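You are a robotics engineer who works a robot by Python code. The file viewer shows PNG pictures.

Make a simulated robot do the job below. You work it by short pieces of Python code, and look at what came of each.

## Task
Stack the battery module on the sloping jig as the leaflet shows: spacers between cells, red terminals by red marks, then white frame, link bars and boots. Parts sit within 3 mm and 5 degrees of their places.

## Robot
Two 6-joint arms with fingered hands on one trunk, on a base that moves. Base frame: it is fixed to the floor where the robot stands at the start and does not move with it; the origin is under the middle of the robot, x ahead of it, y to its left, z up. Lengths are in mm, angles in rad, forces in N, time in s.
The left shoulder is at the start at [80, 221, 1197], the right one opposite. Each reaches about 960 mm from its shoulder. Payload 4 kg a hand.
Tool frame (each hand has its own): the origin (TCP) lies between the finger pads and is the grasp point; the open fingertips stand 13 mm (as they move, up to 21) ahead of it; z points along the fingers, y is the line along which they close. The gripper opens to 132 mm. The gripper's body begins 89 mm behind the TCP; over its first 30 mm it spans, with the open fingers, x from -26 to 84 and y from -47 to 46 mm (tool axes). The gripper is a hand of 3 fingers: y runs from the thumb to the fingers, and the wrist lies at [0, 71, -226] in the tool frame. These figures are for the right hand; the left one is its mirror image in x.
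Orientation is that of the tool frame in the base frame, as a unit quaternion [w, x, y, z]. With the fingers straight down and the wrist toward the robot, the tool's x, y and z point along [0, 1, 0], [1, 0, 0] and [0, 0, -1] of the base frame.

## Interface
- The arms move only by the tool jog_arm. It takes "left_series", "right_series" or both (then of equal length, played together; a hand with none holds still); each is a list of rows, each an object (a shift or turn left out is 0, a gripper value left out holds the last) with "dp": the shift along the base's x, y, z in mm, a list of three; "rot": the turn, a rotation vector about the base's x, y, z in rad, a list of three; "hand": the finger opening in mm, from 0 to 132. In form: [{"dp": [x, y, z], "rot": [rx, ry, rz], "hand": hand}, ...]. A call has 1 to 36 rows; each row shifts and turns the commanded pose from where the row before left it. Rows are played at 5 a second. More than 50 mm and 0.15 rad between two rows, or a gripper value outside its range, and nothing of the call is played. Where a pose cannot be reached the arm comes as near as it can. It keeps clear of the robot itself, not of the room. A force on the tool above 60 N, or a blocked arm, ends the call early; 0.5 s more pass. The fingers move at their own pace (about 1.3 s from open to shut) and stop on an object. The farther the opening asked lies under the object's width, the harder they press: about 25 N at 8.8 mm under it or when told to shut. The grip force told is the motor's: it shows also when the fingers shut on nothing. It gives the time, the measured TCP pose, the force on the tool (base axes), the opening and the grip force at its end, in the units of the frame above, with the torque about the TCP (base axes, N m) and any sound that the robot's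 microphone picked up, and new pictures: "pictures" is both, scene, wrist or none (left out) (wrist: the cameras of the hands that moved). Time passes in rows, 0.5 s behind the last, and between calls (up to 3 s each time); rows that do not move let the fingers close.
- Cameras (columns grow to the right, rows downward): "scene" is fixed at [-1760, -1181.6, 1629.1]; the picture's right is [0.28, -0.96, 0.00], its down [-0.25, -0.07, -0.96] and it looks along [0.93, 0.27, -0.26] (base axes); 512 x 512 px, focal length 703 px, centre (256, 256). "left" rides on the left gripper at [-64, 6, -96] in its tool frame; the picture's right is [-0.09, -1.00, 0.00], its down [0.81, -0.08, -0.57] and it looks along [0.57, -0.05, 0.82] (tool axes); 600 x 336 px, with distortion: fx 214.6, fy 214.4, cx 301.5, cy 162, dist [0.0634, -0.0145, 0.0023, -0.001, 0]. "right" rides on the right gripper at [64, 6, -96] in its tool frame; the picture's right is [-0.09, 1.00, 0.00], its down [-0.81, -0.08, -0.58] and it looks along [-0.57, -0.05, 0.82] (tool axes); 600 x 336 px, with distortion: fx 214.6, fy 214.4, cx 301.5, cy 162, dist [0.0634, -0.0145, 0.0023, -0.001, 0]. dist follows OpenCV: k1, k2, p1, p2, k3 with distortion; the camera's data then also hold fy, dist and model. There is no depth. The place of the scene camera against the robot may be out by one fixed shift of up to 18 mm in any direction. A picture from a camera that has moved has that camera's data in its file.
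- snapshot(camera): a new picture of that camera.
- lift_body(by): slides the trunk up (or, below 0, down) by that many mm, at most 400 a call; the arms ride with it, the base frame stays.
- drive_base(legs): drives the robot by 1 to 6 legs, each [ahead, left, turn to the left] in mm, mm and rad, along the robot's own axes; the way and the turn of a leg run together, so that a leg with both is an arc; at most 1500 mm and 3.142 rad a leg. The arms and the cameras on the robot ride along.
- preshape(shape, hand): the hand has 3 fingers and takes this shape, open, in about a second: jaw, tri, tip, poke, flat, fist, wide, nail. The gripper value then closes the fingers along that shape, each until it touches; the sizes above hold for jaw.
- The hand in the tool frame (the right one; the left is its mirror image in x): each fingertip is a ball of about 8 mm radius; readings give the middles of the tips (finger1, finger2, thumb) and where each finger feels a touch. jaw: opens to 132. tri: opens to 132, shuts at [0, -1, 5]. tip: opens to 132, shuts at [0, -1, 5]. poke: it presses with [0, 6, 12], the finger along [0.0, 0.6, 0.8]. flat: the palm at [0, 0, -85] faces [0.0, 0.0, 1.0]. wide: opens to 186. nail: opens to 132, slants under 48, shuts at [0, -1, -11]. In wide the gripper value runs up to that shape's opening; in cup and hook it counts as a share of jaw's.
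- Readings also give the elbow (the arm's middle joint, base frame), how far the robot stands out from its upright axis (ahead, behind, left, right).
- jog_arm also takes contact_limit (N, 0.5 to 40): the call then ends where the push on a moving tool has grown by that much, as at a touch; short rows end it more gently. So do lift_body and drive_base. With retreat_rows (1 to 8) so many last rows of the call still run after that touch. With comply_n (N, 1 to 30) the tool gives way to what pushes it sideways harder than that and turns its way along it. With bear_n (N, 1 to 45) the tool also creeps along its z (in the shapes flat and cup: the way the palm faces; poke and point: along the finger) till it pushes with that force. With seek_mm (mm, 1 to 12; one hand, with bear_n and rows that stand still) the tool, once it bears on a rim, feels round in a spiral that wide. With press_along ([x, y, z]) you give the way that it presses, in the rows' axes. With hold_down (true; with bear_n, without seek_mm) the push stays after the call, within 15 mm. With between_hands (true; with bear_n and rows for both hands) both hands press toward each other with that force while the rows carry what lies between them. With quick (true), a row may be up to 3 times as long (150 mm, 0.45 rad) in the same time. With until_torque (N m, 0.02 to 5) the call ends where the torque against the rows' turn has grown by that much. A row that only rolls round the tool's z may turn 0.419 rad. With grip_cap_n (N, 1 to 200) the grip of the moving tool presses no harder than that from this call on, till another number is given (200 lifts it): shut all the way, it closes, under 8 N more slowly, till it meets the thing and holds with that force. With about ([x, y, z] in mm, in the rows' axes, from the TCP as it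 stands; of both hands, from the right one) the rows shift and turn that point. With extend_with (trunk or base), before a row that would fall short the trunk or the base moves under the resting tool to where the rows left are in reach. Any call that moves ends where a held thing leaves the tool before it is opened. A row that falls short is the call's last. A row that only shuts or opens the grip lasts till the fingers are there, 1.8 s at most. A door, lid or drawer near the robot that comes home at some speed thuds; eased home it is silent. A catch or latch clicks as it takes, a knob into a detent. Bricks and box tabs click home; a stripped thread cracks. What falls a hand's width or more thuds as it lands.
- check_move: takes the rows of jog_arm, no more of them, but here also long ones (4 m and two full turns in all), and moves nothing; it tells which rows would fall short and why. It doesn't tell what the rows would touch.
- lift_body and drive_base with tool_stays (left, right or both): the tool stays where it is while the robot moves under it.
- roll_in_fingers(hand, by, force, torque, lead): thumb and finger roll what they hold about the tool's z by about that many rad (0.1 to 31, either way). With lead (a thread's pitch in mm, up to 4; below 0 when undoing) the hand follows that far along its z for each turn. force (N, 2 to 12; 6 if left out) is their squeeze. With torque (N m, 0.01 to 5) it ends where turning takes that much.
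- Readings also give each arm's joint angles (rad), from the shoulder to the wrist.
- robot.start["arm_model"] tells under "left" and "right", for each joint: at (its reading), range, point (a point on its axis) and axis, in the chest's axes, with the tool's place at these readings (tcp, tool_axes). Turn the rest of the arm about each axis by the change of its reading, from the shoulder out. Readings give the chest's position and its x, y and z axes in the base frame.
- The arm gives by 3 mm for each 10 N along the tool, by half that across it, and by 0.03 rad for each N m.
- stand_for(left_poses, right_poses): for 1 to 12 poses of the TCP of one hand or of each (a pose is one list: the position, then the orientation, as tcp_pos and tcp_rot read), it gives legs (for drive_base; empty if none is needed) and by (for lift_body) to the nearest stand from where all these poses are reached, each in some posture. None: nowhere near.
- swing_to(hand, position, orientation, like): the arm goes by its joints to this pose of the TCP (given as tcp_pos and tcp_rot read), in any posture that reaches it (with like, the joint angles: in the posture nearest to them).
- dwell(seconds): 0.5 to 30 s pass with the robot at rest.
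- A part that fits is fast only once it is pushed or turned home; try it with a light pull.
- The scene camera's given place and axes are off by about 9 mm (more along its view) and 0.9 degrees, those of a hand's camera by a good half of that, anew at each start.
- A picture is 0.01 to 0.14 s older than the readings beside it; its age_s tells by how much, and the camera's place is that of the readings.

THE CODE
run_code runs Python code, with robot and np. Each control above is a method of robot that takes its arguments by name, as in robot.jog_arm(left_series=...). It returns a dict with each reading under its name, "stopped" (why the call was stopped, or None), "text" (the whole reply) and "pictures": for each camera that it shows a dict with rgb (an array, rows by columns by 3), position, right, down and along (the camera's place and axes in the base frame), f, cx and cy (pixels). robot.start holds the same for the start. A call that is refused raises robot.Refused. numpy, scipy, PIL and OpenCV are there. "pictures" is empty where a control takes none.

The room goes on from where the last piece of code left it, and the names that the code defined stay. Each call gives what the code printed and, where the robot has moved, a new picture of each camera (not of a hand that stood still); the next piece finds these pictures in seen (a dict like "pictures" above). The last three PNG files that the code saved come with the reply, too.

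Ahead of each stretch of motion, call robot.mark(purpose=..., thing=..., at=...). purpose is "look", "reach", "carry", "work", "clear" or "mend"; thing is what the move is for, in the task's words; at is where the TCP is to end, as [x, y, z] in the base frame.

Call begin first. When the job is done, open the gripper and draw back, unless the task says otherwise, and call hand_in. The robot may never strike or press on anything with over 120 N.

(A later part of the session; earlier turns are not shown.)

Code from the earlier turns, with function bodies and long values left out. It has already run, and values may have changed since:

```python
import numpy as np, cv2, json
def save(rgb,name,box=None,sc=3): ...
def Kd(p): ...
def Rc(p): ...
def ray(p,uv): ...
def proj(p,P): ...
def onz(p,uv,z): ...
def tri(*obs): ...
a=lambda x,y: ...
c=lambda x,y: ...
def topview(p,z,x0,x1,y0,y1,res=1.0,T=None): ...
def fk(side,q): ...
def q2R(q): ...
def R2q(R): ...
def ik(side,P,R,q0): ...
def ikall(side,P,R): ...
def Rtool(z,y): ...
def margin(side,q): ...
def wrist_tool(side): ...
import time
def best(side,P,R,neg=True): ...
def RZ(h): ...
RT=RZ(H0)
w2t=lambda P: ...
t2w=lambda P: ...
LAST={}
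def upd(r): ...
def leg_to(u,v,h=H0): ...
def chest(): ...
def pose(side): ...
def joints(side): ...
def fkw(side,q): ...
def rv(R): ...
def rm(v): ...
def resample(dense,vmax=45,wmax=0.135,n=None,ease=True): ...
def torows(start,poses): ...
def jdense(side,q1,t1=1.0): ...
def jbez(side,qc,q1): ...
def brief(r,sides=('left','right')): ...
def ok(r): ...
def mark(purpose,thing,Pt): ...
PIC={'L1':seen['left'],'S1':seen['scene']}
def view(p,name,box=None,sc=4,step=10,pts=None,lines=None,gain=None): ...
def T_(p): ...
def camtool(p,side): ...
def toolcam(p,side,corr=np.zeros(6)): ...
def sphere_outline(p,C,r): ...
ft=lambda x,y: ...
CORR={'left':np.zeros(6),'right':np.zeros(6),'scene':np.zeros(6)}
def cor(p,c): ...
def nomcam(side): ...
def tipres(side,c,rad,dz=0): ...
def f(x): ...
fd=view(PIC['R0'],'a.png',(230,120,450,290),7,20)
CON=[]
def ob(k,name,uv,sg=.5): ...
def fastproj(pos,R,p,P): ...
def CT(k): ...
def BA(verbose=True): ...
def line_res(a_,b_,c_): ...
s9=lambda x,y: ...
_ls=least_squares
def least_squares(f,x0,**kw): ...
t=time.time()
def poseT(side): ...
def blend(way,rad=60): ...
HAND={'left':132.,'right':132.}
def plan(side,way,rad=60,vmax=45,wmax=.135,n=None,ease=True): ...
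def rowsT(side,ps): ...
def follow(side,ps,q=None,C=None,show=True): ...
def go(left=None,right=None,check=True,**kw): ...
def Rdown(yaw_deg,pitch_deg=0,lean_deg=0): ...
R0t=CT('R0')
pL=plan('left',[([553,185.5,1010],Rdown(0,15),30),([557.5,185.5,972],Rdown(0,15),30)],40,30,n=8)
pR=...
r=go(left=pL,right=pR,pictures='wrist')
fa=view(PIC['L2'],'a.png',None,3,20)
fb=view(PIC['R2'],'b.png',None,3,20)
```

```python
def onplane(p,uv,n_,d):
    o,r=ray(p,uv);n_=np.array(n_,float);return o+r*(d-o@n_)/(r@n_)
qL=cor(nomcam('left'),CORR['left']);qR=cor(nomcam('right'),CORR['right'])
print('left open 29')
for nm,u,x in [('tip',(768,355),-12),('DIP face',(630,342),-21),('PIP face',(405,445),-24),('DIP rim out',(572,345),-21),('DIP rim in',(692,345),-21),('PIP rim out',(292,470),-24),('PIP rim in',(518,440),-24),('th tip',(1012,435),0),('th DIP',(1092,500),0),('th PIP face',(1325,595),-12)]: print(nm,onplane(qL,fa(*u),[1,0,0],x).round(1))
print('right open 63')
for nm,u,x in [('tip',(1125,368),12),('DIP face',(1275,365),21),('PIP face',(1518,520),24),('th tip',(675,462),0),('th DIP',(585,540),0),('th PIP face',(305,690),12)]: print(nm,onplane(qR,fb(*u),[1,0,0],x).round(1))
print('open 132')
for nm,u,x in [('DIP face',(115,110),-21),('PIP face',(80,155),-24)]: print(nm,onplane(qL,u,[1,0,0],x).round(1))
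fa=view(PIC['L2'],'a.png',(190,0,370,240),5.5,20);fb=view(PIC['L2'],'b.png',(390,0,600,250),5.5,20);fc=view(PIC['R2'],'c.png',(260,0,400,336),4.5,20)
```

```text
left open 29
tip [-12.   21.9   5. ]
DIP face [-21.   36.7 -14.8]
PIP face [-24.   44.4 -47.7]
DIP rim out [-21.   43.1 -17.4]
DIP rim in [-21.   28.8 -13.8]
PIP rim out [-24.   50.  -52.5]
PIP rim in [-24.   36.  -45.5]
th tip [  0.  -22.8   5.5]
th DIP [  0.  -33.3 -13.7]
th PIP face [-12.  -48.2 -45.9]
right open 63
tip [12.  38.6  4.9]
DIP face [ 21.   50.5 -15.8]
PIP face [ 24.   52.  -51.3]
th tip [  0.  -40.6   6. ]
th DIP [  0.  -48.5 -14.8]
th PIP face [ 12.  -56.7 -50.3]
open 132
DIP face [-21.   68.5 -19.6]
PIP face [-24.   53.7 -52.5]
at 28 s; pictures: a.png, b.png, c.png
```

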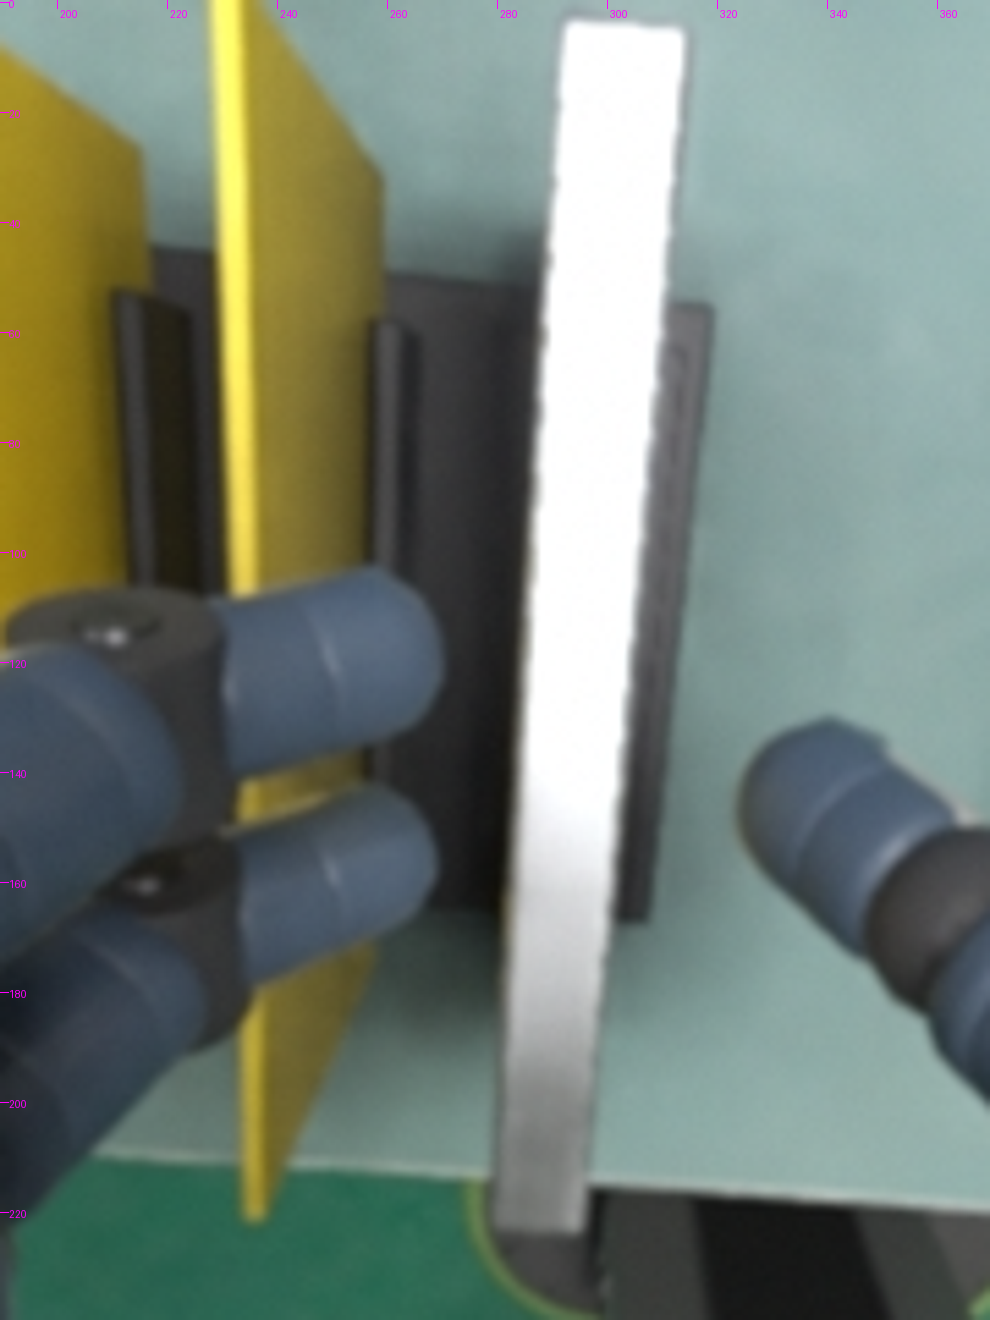

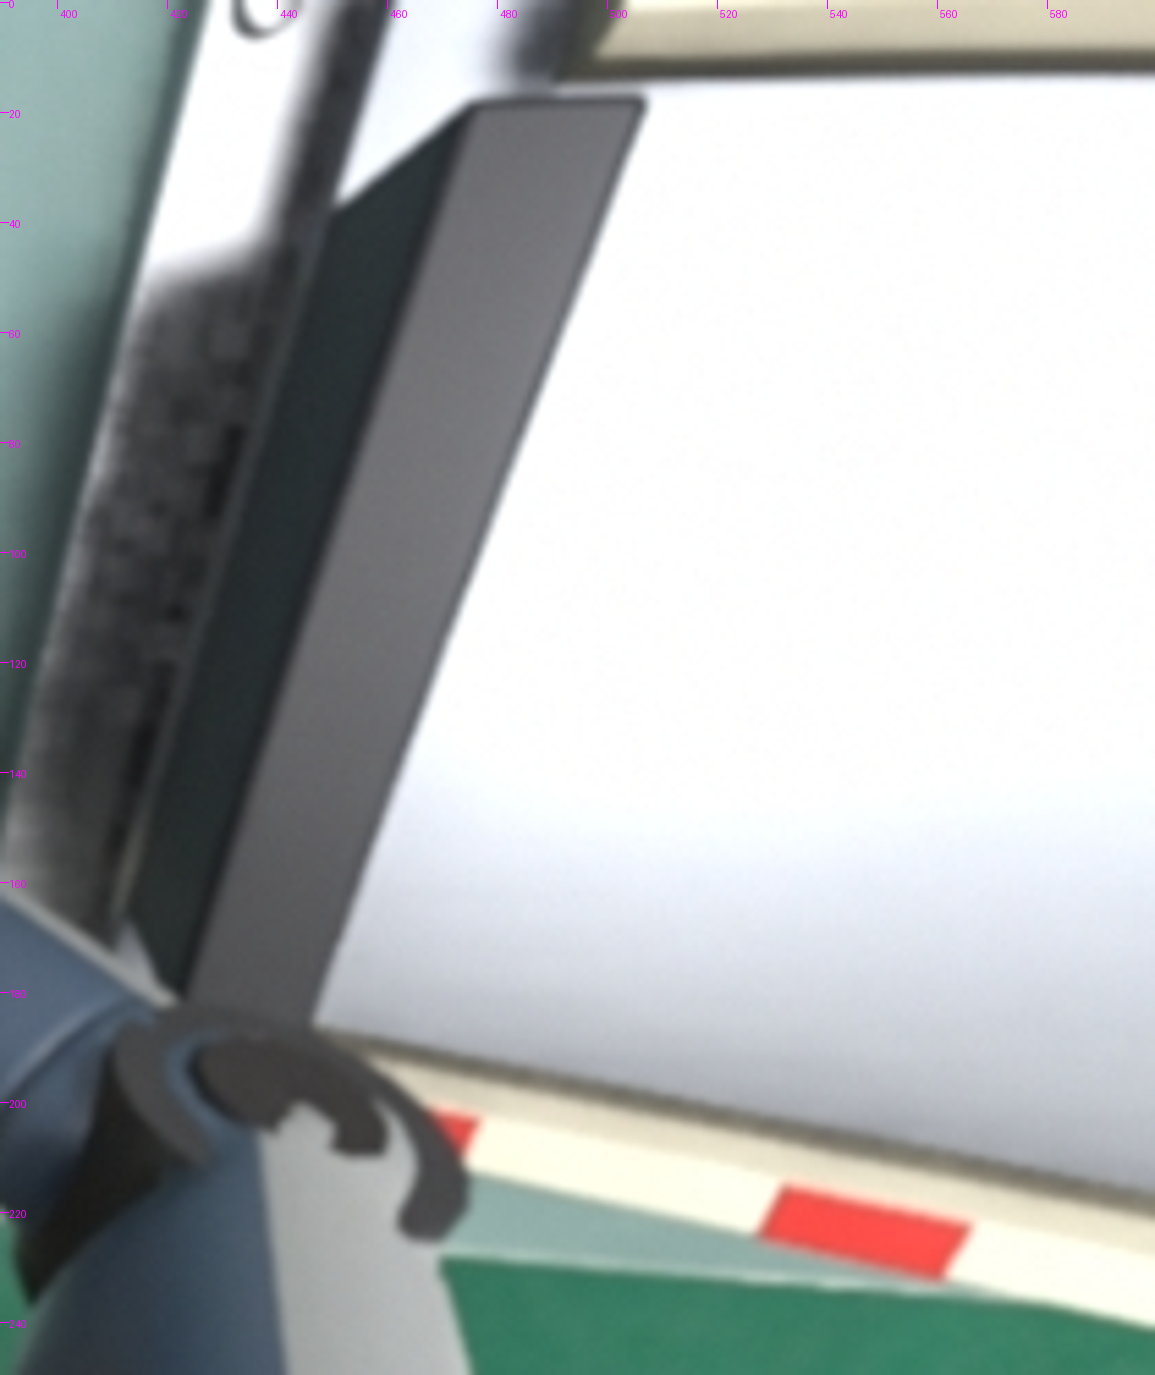

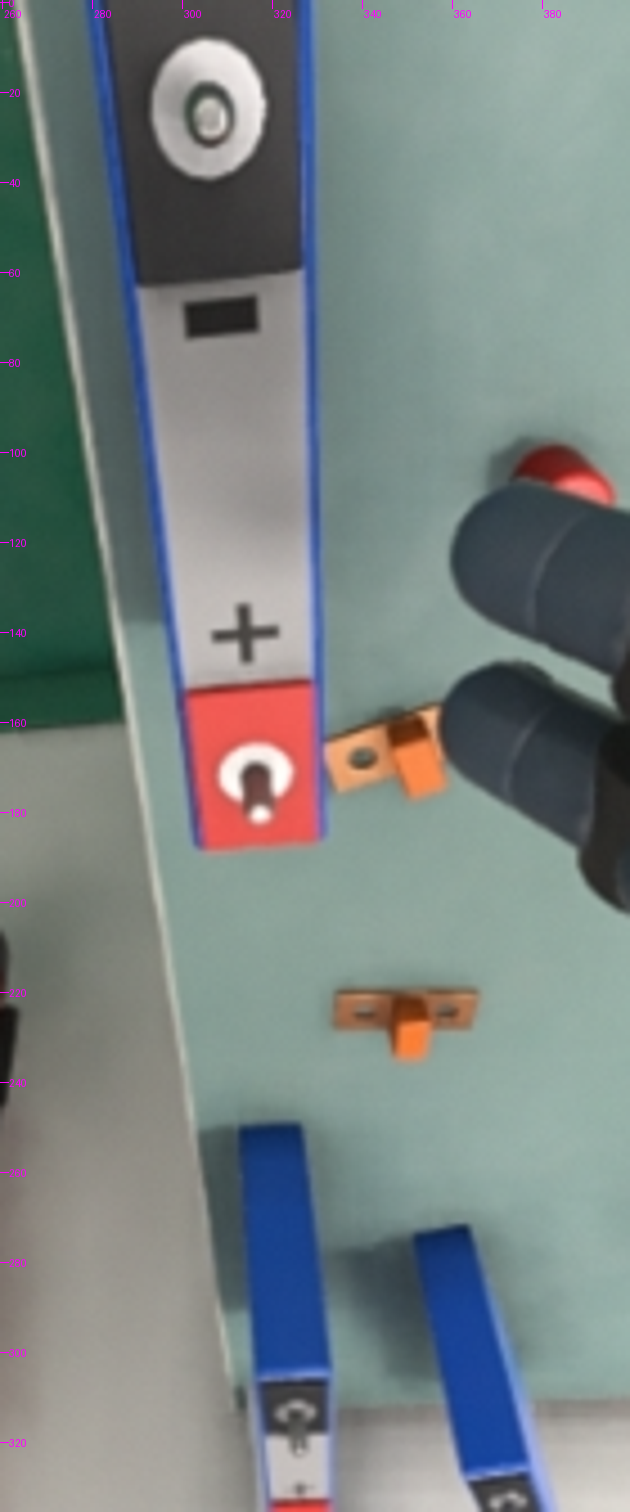

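```python
f1=lambda x,y:(x/7+390-.5,y/7-.5)
for nm,u in [('PRfl',(563,20)),('PRfr',(686,29)),('PRnl',(495,1229)),('PRnr',(583,1232)),('s5n',(255,1218))]: ob('L2',nm,fa(*u))
for nm,u2,u1 in [('j_stFL',(474,102),(535,343)),('j_stFR',(649,98),(663,344)),('j_sbFL',(330,210),(432,400)),('j_m3il',(783,1183),(819,1198)),('j_m3ir',(972,1226),(971,1221)),('j_m3ol',(757,1237),(801,1251)),('j_m3or',(943,1281),(951,1276)),('j_m1ir',(481,1118),(568,1160)),('j_m1or',(463,1169),(553,1210)),('j_rch',(596,58),(633,293))]:
    ob('L2',nm,fb(*u2));ob('L1',nm,f1(*u1))
f0=lambda x,y:(x/7+300-.5,y/7-.5)
ob('L2','e5',fa(100,1158));ob('L2','e6',fb(900,1295))
CON.append(lambda D,p:[(D[k][2]-p['zt'])/.2 for k in('e5','e6')]+[line_res(D['e1'],D['e4'],D[k])/1 for k in('e5','e6')])
# right camera: cell A, B, C, links
ob('R2','A_tfl',fc(327,838));ob('R0','A_tfl',fd(368,795),1);ob('R2','A_tfr',fc(196,850));ob('R0','A_tfr',fd(360,820),1.5)
ob('R2','B_bnl',fc(302,1124));ob('R2','C_bnl',fc(469,1226));ob('R2','C_tnl',fc(528,1472));ob('R2','B_tnl',fc(331,1372));ob('R0','B_tnl',fd(724,950),1)
CON.append(lambda D,p:[(D[k][2]-p['zt']-p['hc'])/.3 for k in('A_tfl','A_tfr','B_tnl')]+[*(D['B_tnl']-D['B_bnl'])[:2]/.5])
BA()
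```

```text
left [2.83 5.28 0.6 ] [-0.23  0.07 -0.07] +- [0.75 1.08 1.27] [0.26 0.22 0.17]
right [0.79 0.67 4.3 ] [-0.36  0.37 -0.13] +- [0.59 0.96 1.24] [0.15 0.15 0.11]
scene [-12.16  -3.65  27.18] [-0.24  0.48 -0.08] +- [10.32  9.58 12.64] [0.25 0.25 0.33]
{'zt': (844.49, 2.09), 'hp': (93.16, 1.9), 'hc': (89.28, 0.78), 'hs': (93.07, 2.17)} tip [ 8.   -0.09] cost 39.1
  big R0 C_tnl [ 2.17 -0.79]
  big R0 e4 [-1.91  0.7 ]
  big R0 A_tfr [-2.02  0.56]
  big R0 B_tnl [ 1.89 -1.67]
  big S0 jbFR [-0.37  1.74]
   A_tfl [ 595.3 -625.8  933.8] [1.2 0.8 2. ]
   A_tfr [ 596.3 -652.1  933.8] [1.2 0.8 2. ]
   B_bnl [ 831.8 -625.6  844.5] [1.8 1.2 2.1]
   B_tfl [ 974.7 -621.7  933.8] [2.8 2.8 2. ]
   B_tnl [ 831.7 -625.7  933.8] [1.9 1.2 2. ]
   C_bnl [ 917.4 -551.8  844.5] [1.8 1.4 2.1]
   C_tnl [ 917.5 -551.8  933.8] [1.8 1.4 2. ]
   PLfl [627.8 430.5 937.7] [1.3 1.5 1.9]
   PLfr [628.6 417.6 937.7] [1.2 1.4 1.9]
   PRfl [629.2 192.6 937.6] [0.8 0.6 1.9]
   PRfr [629.6 180.1 937.7] [0.8 0.6 1.9]
   PRnl [483.7 191.3 937.7] [1.1 0.7 1.9]
   PRnr [484.  178.8 937.7] [1.  0.7 1.9]
   e1 [427.5 463.4 844.5] [1.9 1.9 2.1]
   e2 [428.7  85.8 844.5] [1.4 1.5 2.1]
   e3 [427.6  57.5 844.5] [1.8 2.1 2.1]
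   e4 [ 432.  -670.4  844.5] [3.1 5.1 2.1]
   e5 [428.9 284.3 844.5] [1.7 1.4 2.1]
   e6 [ 429.5 -163.8  844.5] [1.8 3.3 2.1]
   j_m1ir [497.8  10.  905. ] [2.2 4.4 4.8]
   j_m1or [486.2   6.8 902.3] [2.3 4.2 4.7]
   j_m3il [497.9 -26.5 918.9] [1.8 4.2 3.9]
   j_m3ir [498.3 -45.6 927.8] [1.7 4.  3.4]
   j_m3ol [486.2 -30.2 916.3] [2.  4.2 3.8]
   j_m3or [486.7 -49.6 925.5] [1.8 4.  3.4]
   j_rch [649.3  45.5 895. ] [2.1 5.1 6.9]
   j_sbFL [634.2  62.1 875.9] [ 2.9  8.2 13.3]
   j_stFL [635.2  78.5 923. ] [1.9 4.6 6.8]
   j_stFR [635.4  63.3 928.3] [1.7 4.3 5.6]
   jbBL [674.8  77.8 852.5] [1.3 1.5 2.3]
   jbFL [477.3  74.8 852.5] [1.1 1.1 2.3]
   jbFR [ 479.1 -242.6  852.5] [1.7 2.1 2.3]
   jsFL [487.1  67.3 852.5] [1.1 1.2 2.5]
   leafBR [ 740.9 -392.4  849.9] [1.8 2.5 3.4]
   leafTR [ 892.2 -379.4 1107. ] [4.1 2.9 3. ]
   lf1 [ 742.6 -363.1  861.6] [1.8 2.4 3.5]
   lf2 [ 775.8 -359.4  920.2] [2.1 2.5 3.2]
   lf8 [ 815.9 -281.6  999.8] [3.1 2.2 3.1]
   s1f [629.1 384.9 937.6] [1.2 1.3 2.2]
   s1n [482.5 384.9 937.6] [1.3 1.3 2.2]
   s2f [629.3 345.4 937.6] [1.1 1.1 2.2]
   s2n [482.4 345.1 937.6] [1.3 1.1 2.2]
   s3f [629.2 305.7 937.6] [1.  0.9 2.2]
   s3n [482.6 305.2 937.6] [1.3 0.9 2.2]
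   s4f [629.6 266.2 937.6] [1.  0.8 2.2]
   s4n [482.5 265.3 937.6] [1.2 0.9 2.2]
   s5f [629.8 226.1 937.6] [0.9 0.8 2.2]
   s5n [483.1 225.3 937.6] [1.2 0.7 2.2]
at 28 s; pictures: none, as the robot has not moved
```

```python
def hold(ps,hand,k=1): return list(ps)+[(ps[-1][0],ps[-1][1],hand)]*k
pL=plan('left',[([556.6,185.5,952],Rdown(.4,6),20),([556.6,185.6,932.5],Rdown(.4,5),20)],8,14,.08)
pL=hold(hold(pL,20),0)
mark('reach','end plate',pL[-1][0])
r=go(left=pL,pictures='wrist');print(LAST['left_fingertips'],LAST['left_moment'])
PIC['L3']=r['pictures']['left'];fa=view(PIC['L3'],'a.png',None,3,20)
```

```text
left T [555.8 186.7 931.2] z [0.087, -0.002, -0.996] y [-0.006, 1.0, -0.002] F [0.5 0.2 0. ] open 10.4 grip 25.1 q [ 0.12 -0.15  0.    1.69  0.7  -1.55  1.41] touch [[-11.6, 8.1, 4.5], [11.7, 7.8, 4.8], [0.5, -5.3, 2.9]]
t 30.1 base [106.0, -80.0, -0.655] chest [107.0, -83.4, 1584.6] stopped None
  >> left joints allow a turn about the tool's z of: [0.873, -1.396]
  >> stops so far: 1
[[-12.3, 12.6, 4.6], [11.9, 13.2, 5.9], [0.0, -11.1, 3.0]] [0.02, -0.02, -0.02]
at 30 s; pictures: scene, left, a.png
```

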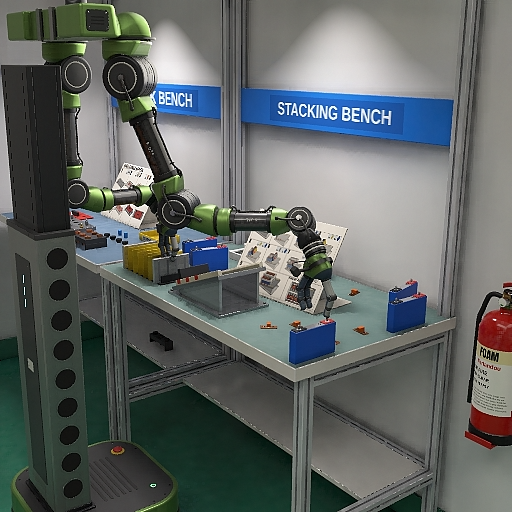

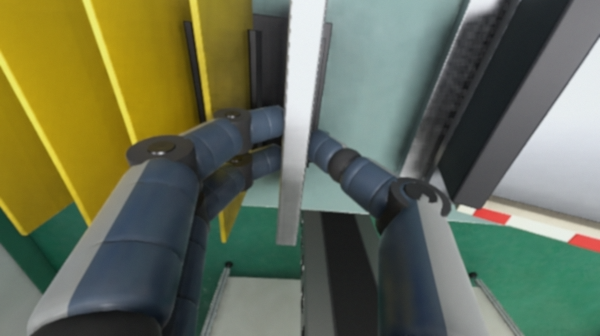

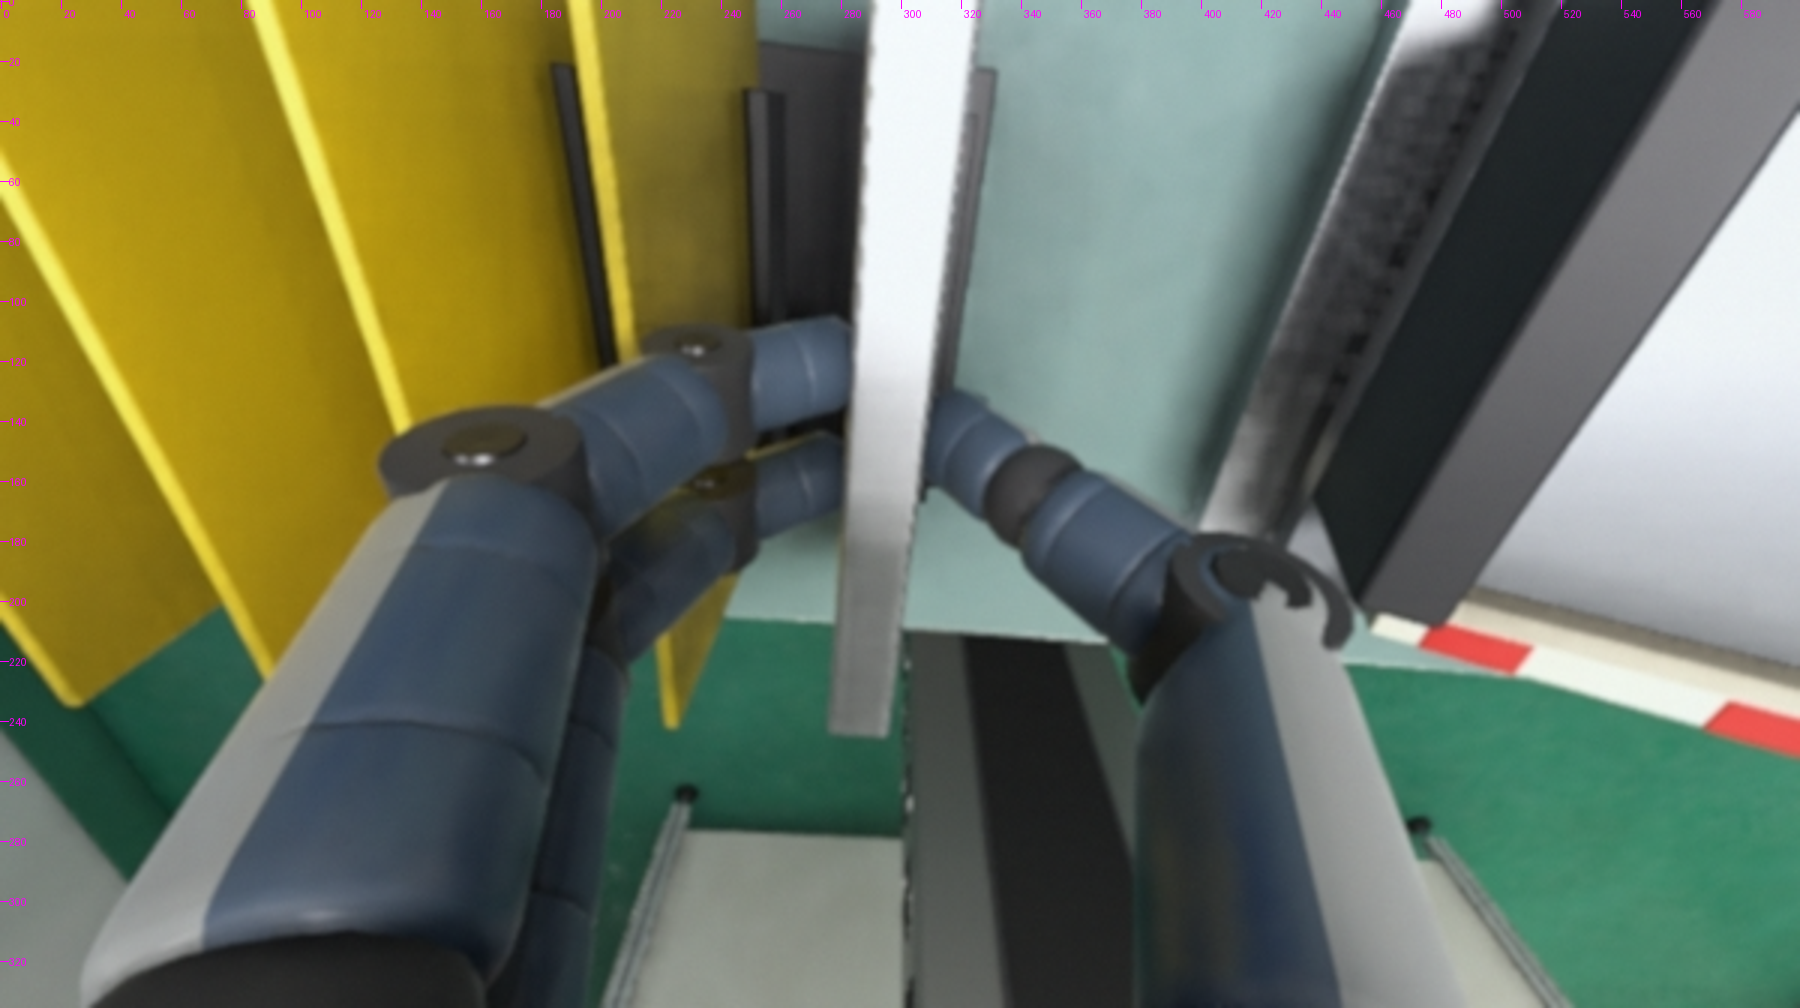

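```python
POSE={}
def keep(k,r,side):
    PIC[k]=r['pictures'][side];POSE[k]=poseT(side);return k
POSE['L3']=poseT('left')
JIG={'u':576.,'v':44.6,'z':881.9,'th':np.radians(22.),'psi':0.005}
def JR(J=None):
    J=J or JIG;c_,s_=np.cos(J['th']),np.sin(J['th'])
    return RZ(J['psi'])@np.array([[1,0,0],[0,-c_,s_],[0,s_,c_]]).T   # columns: across, up-slope, normal
def J2T(p,J=None):
    J=J or JIG;return np.array([J['u'],J['v'],J['z']])+np.array(p,float)@JR(J).T
def T2J(P,J=None):
    J=J or JIG;return (np.array(P,float)-np.array([J['u'],J['v'],J['z']]))@JR(J)
P,R=poseT('left')
print('in tool',[onplane(qL,fa(*u),R.T@[0,0,1],937.5-P[2]).round(1) for u in [(829,735),(888,738),(874,2),(977,2)]])
pL=plan('left',[(P+[0,0,45],R),([557,180,1025],Rdown(.4,5,3)),(J2T([0,12,152]),Rdown(.3,5,22)),(J2T([0,21,115]),Rdown(.3,5,22))],[15,45,25],28,.09)
follow('left',pL)
for e in pL: print(T2J(e[0]+e[1]@[7.4,1,85]).round(),end=' ')
mark('carry','end plate',pL[-1][0])
r=go(left=pL,pictures='wrist');print(LAST['left_fingertips'],LAST['left_moment'])
keep('L4',r,'left');fa=view(PIC['L4'],'a.png',None,3,20)
```

```text
in tool [array([ 69.2,   7.6, -12.4]), array([ 69.3,  -5.5, -12.4]), array([-60.8,   6.7,  -1. ]), array([-62. ,  -5.5,  -0.9])]
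left rows 10 worst margin (np.float64(0.29), 3) maxerr 0.0 q end [-0.   -0.1   0.    1.69  1.08 -1.51  1.54] elbow [ 213.  220. 1208.] min elbow z 1208
[ -19. -141.   32.] [ -19. -132.   55.] [ -19. -119.   77.] [-17. -97.  92.] [-13. -67.  90.] [ -8. -40.  82.] [ -4. -12.  73.] [-0. 12. 56.] [-0. 18. 38.] [-0. 20. 30.] left T [576.7  67.6 997.7] z [0.081, -0.367, -0.927] y [-0.008, 0.93, -0.369] F [ 0.3 -0.7 -2.8] open 10.5 grip 25.4 q [-0.01 -0.1   0.    1.71  1.07 -1.51  1.56] touch [[-12.8, 8.7, 4.6], [12.3, 8.0, 4.9], [0.0, -6.5, 3.5]]
t 32.6 base [106.0, -80.0, -0.655] chest [106.8, -83.6, 1584.6] stopped None
  >> left joints allow a turn about the tool's z of: [0.873, -1.222]
  >> stops so far: 1
[[-12.3, 12.6, 4.6], [11.9, 13.2, 5.9], [0.0, -11.1, 3.0]] [0.01, -0.01, 0.0]
at 33 s; pictures: scene, left, a.png
```

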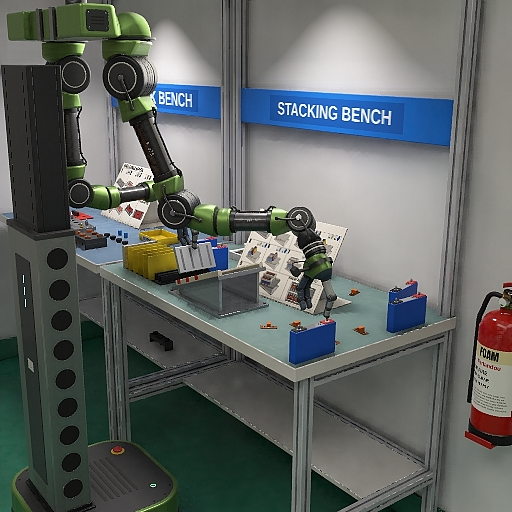

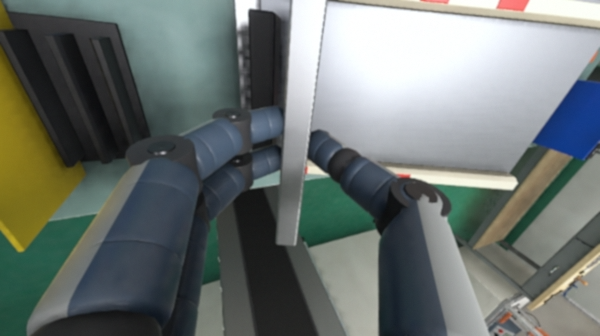

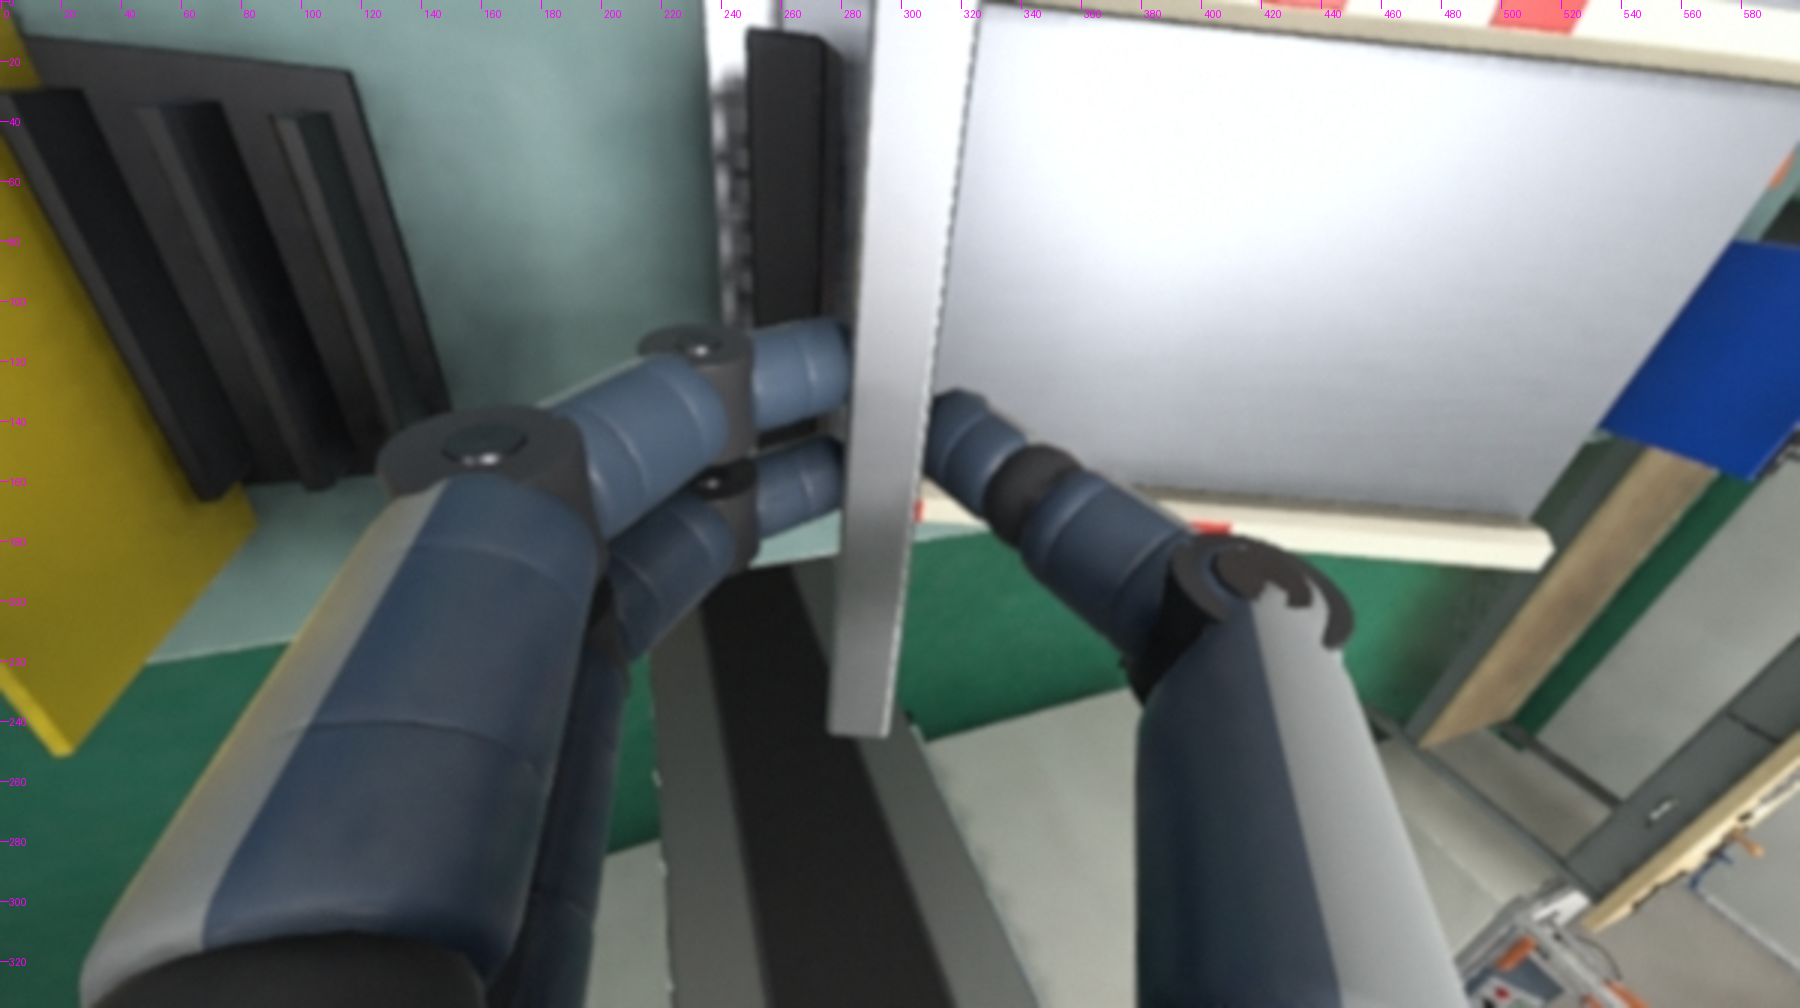

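```python
fa=view(PIC['L4'],'a.png',(220,0,600,200),4.8,20,gain=1.3)
fb=view(PIC['L3'],'b.png',(420,150,600,270),9,20)
fc=view(PIC['L4'],'c.png',(0,0,340,270),5,20,gain=.7)
```

```text
at 33 s; pictures: a.png, b.png, c.png
```

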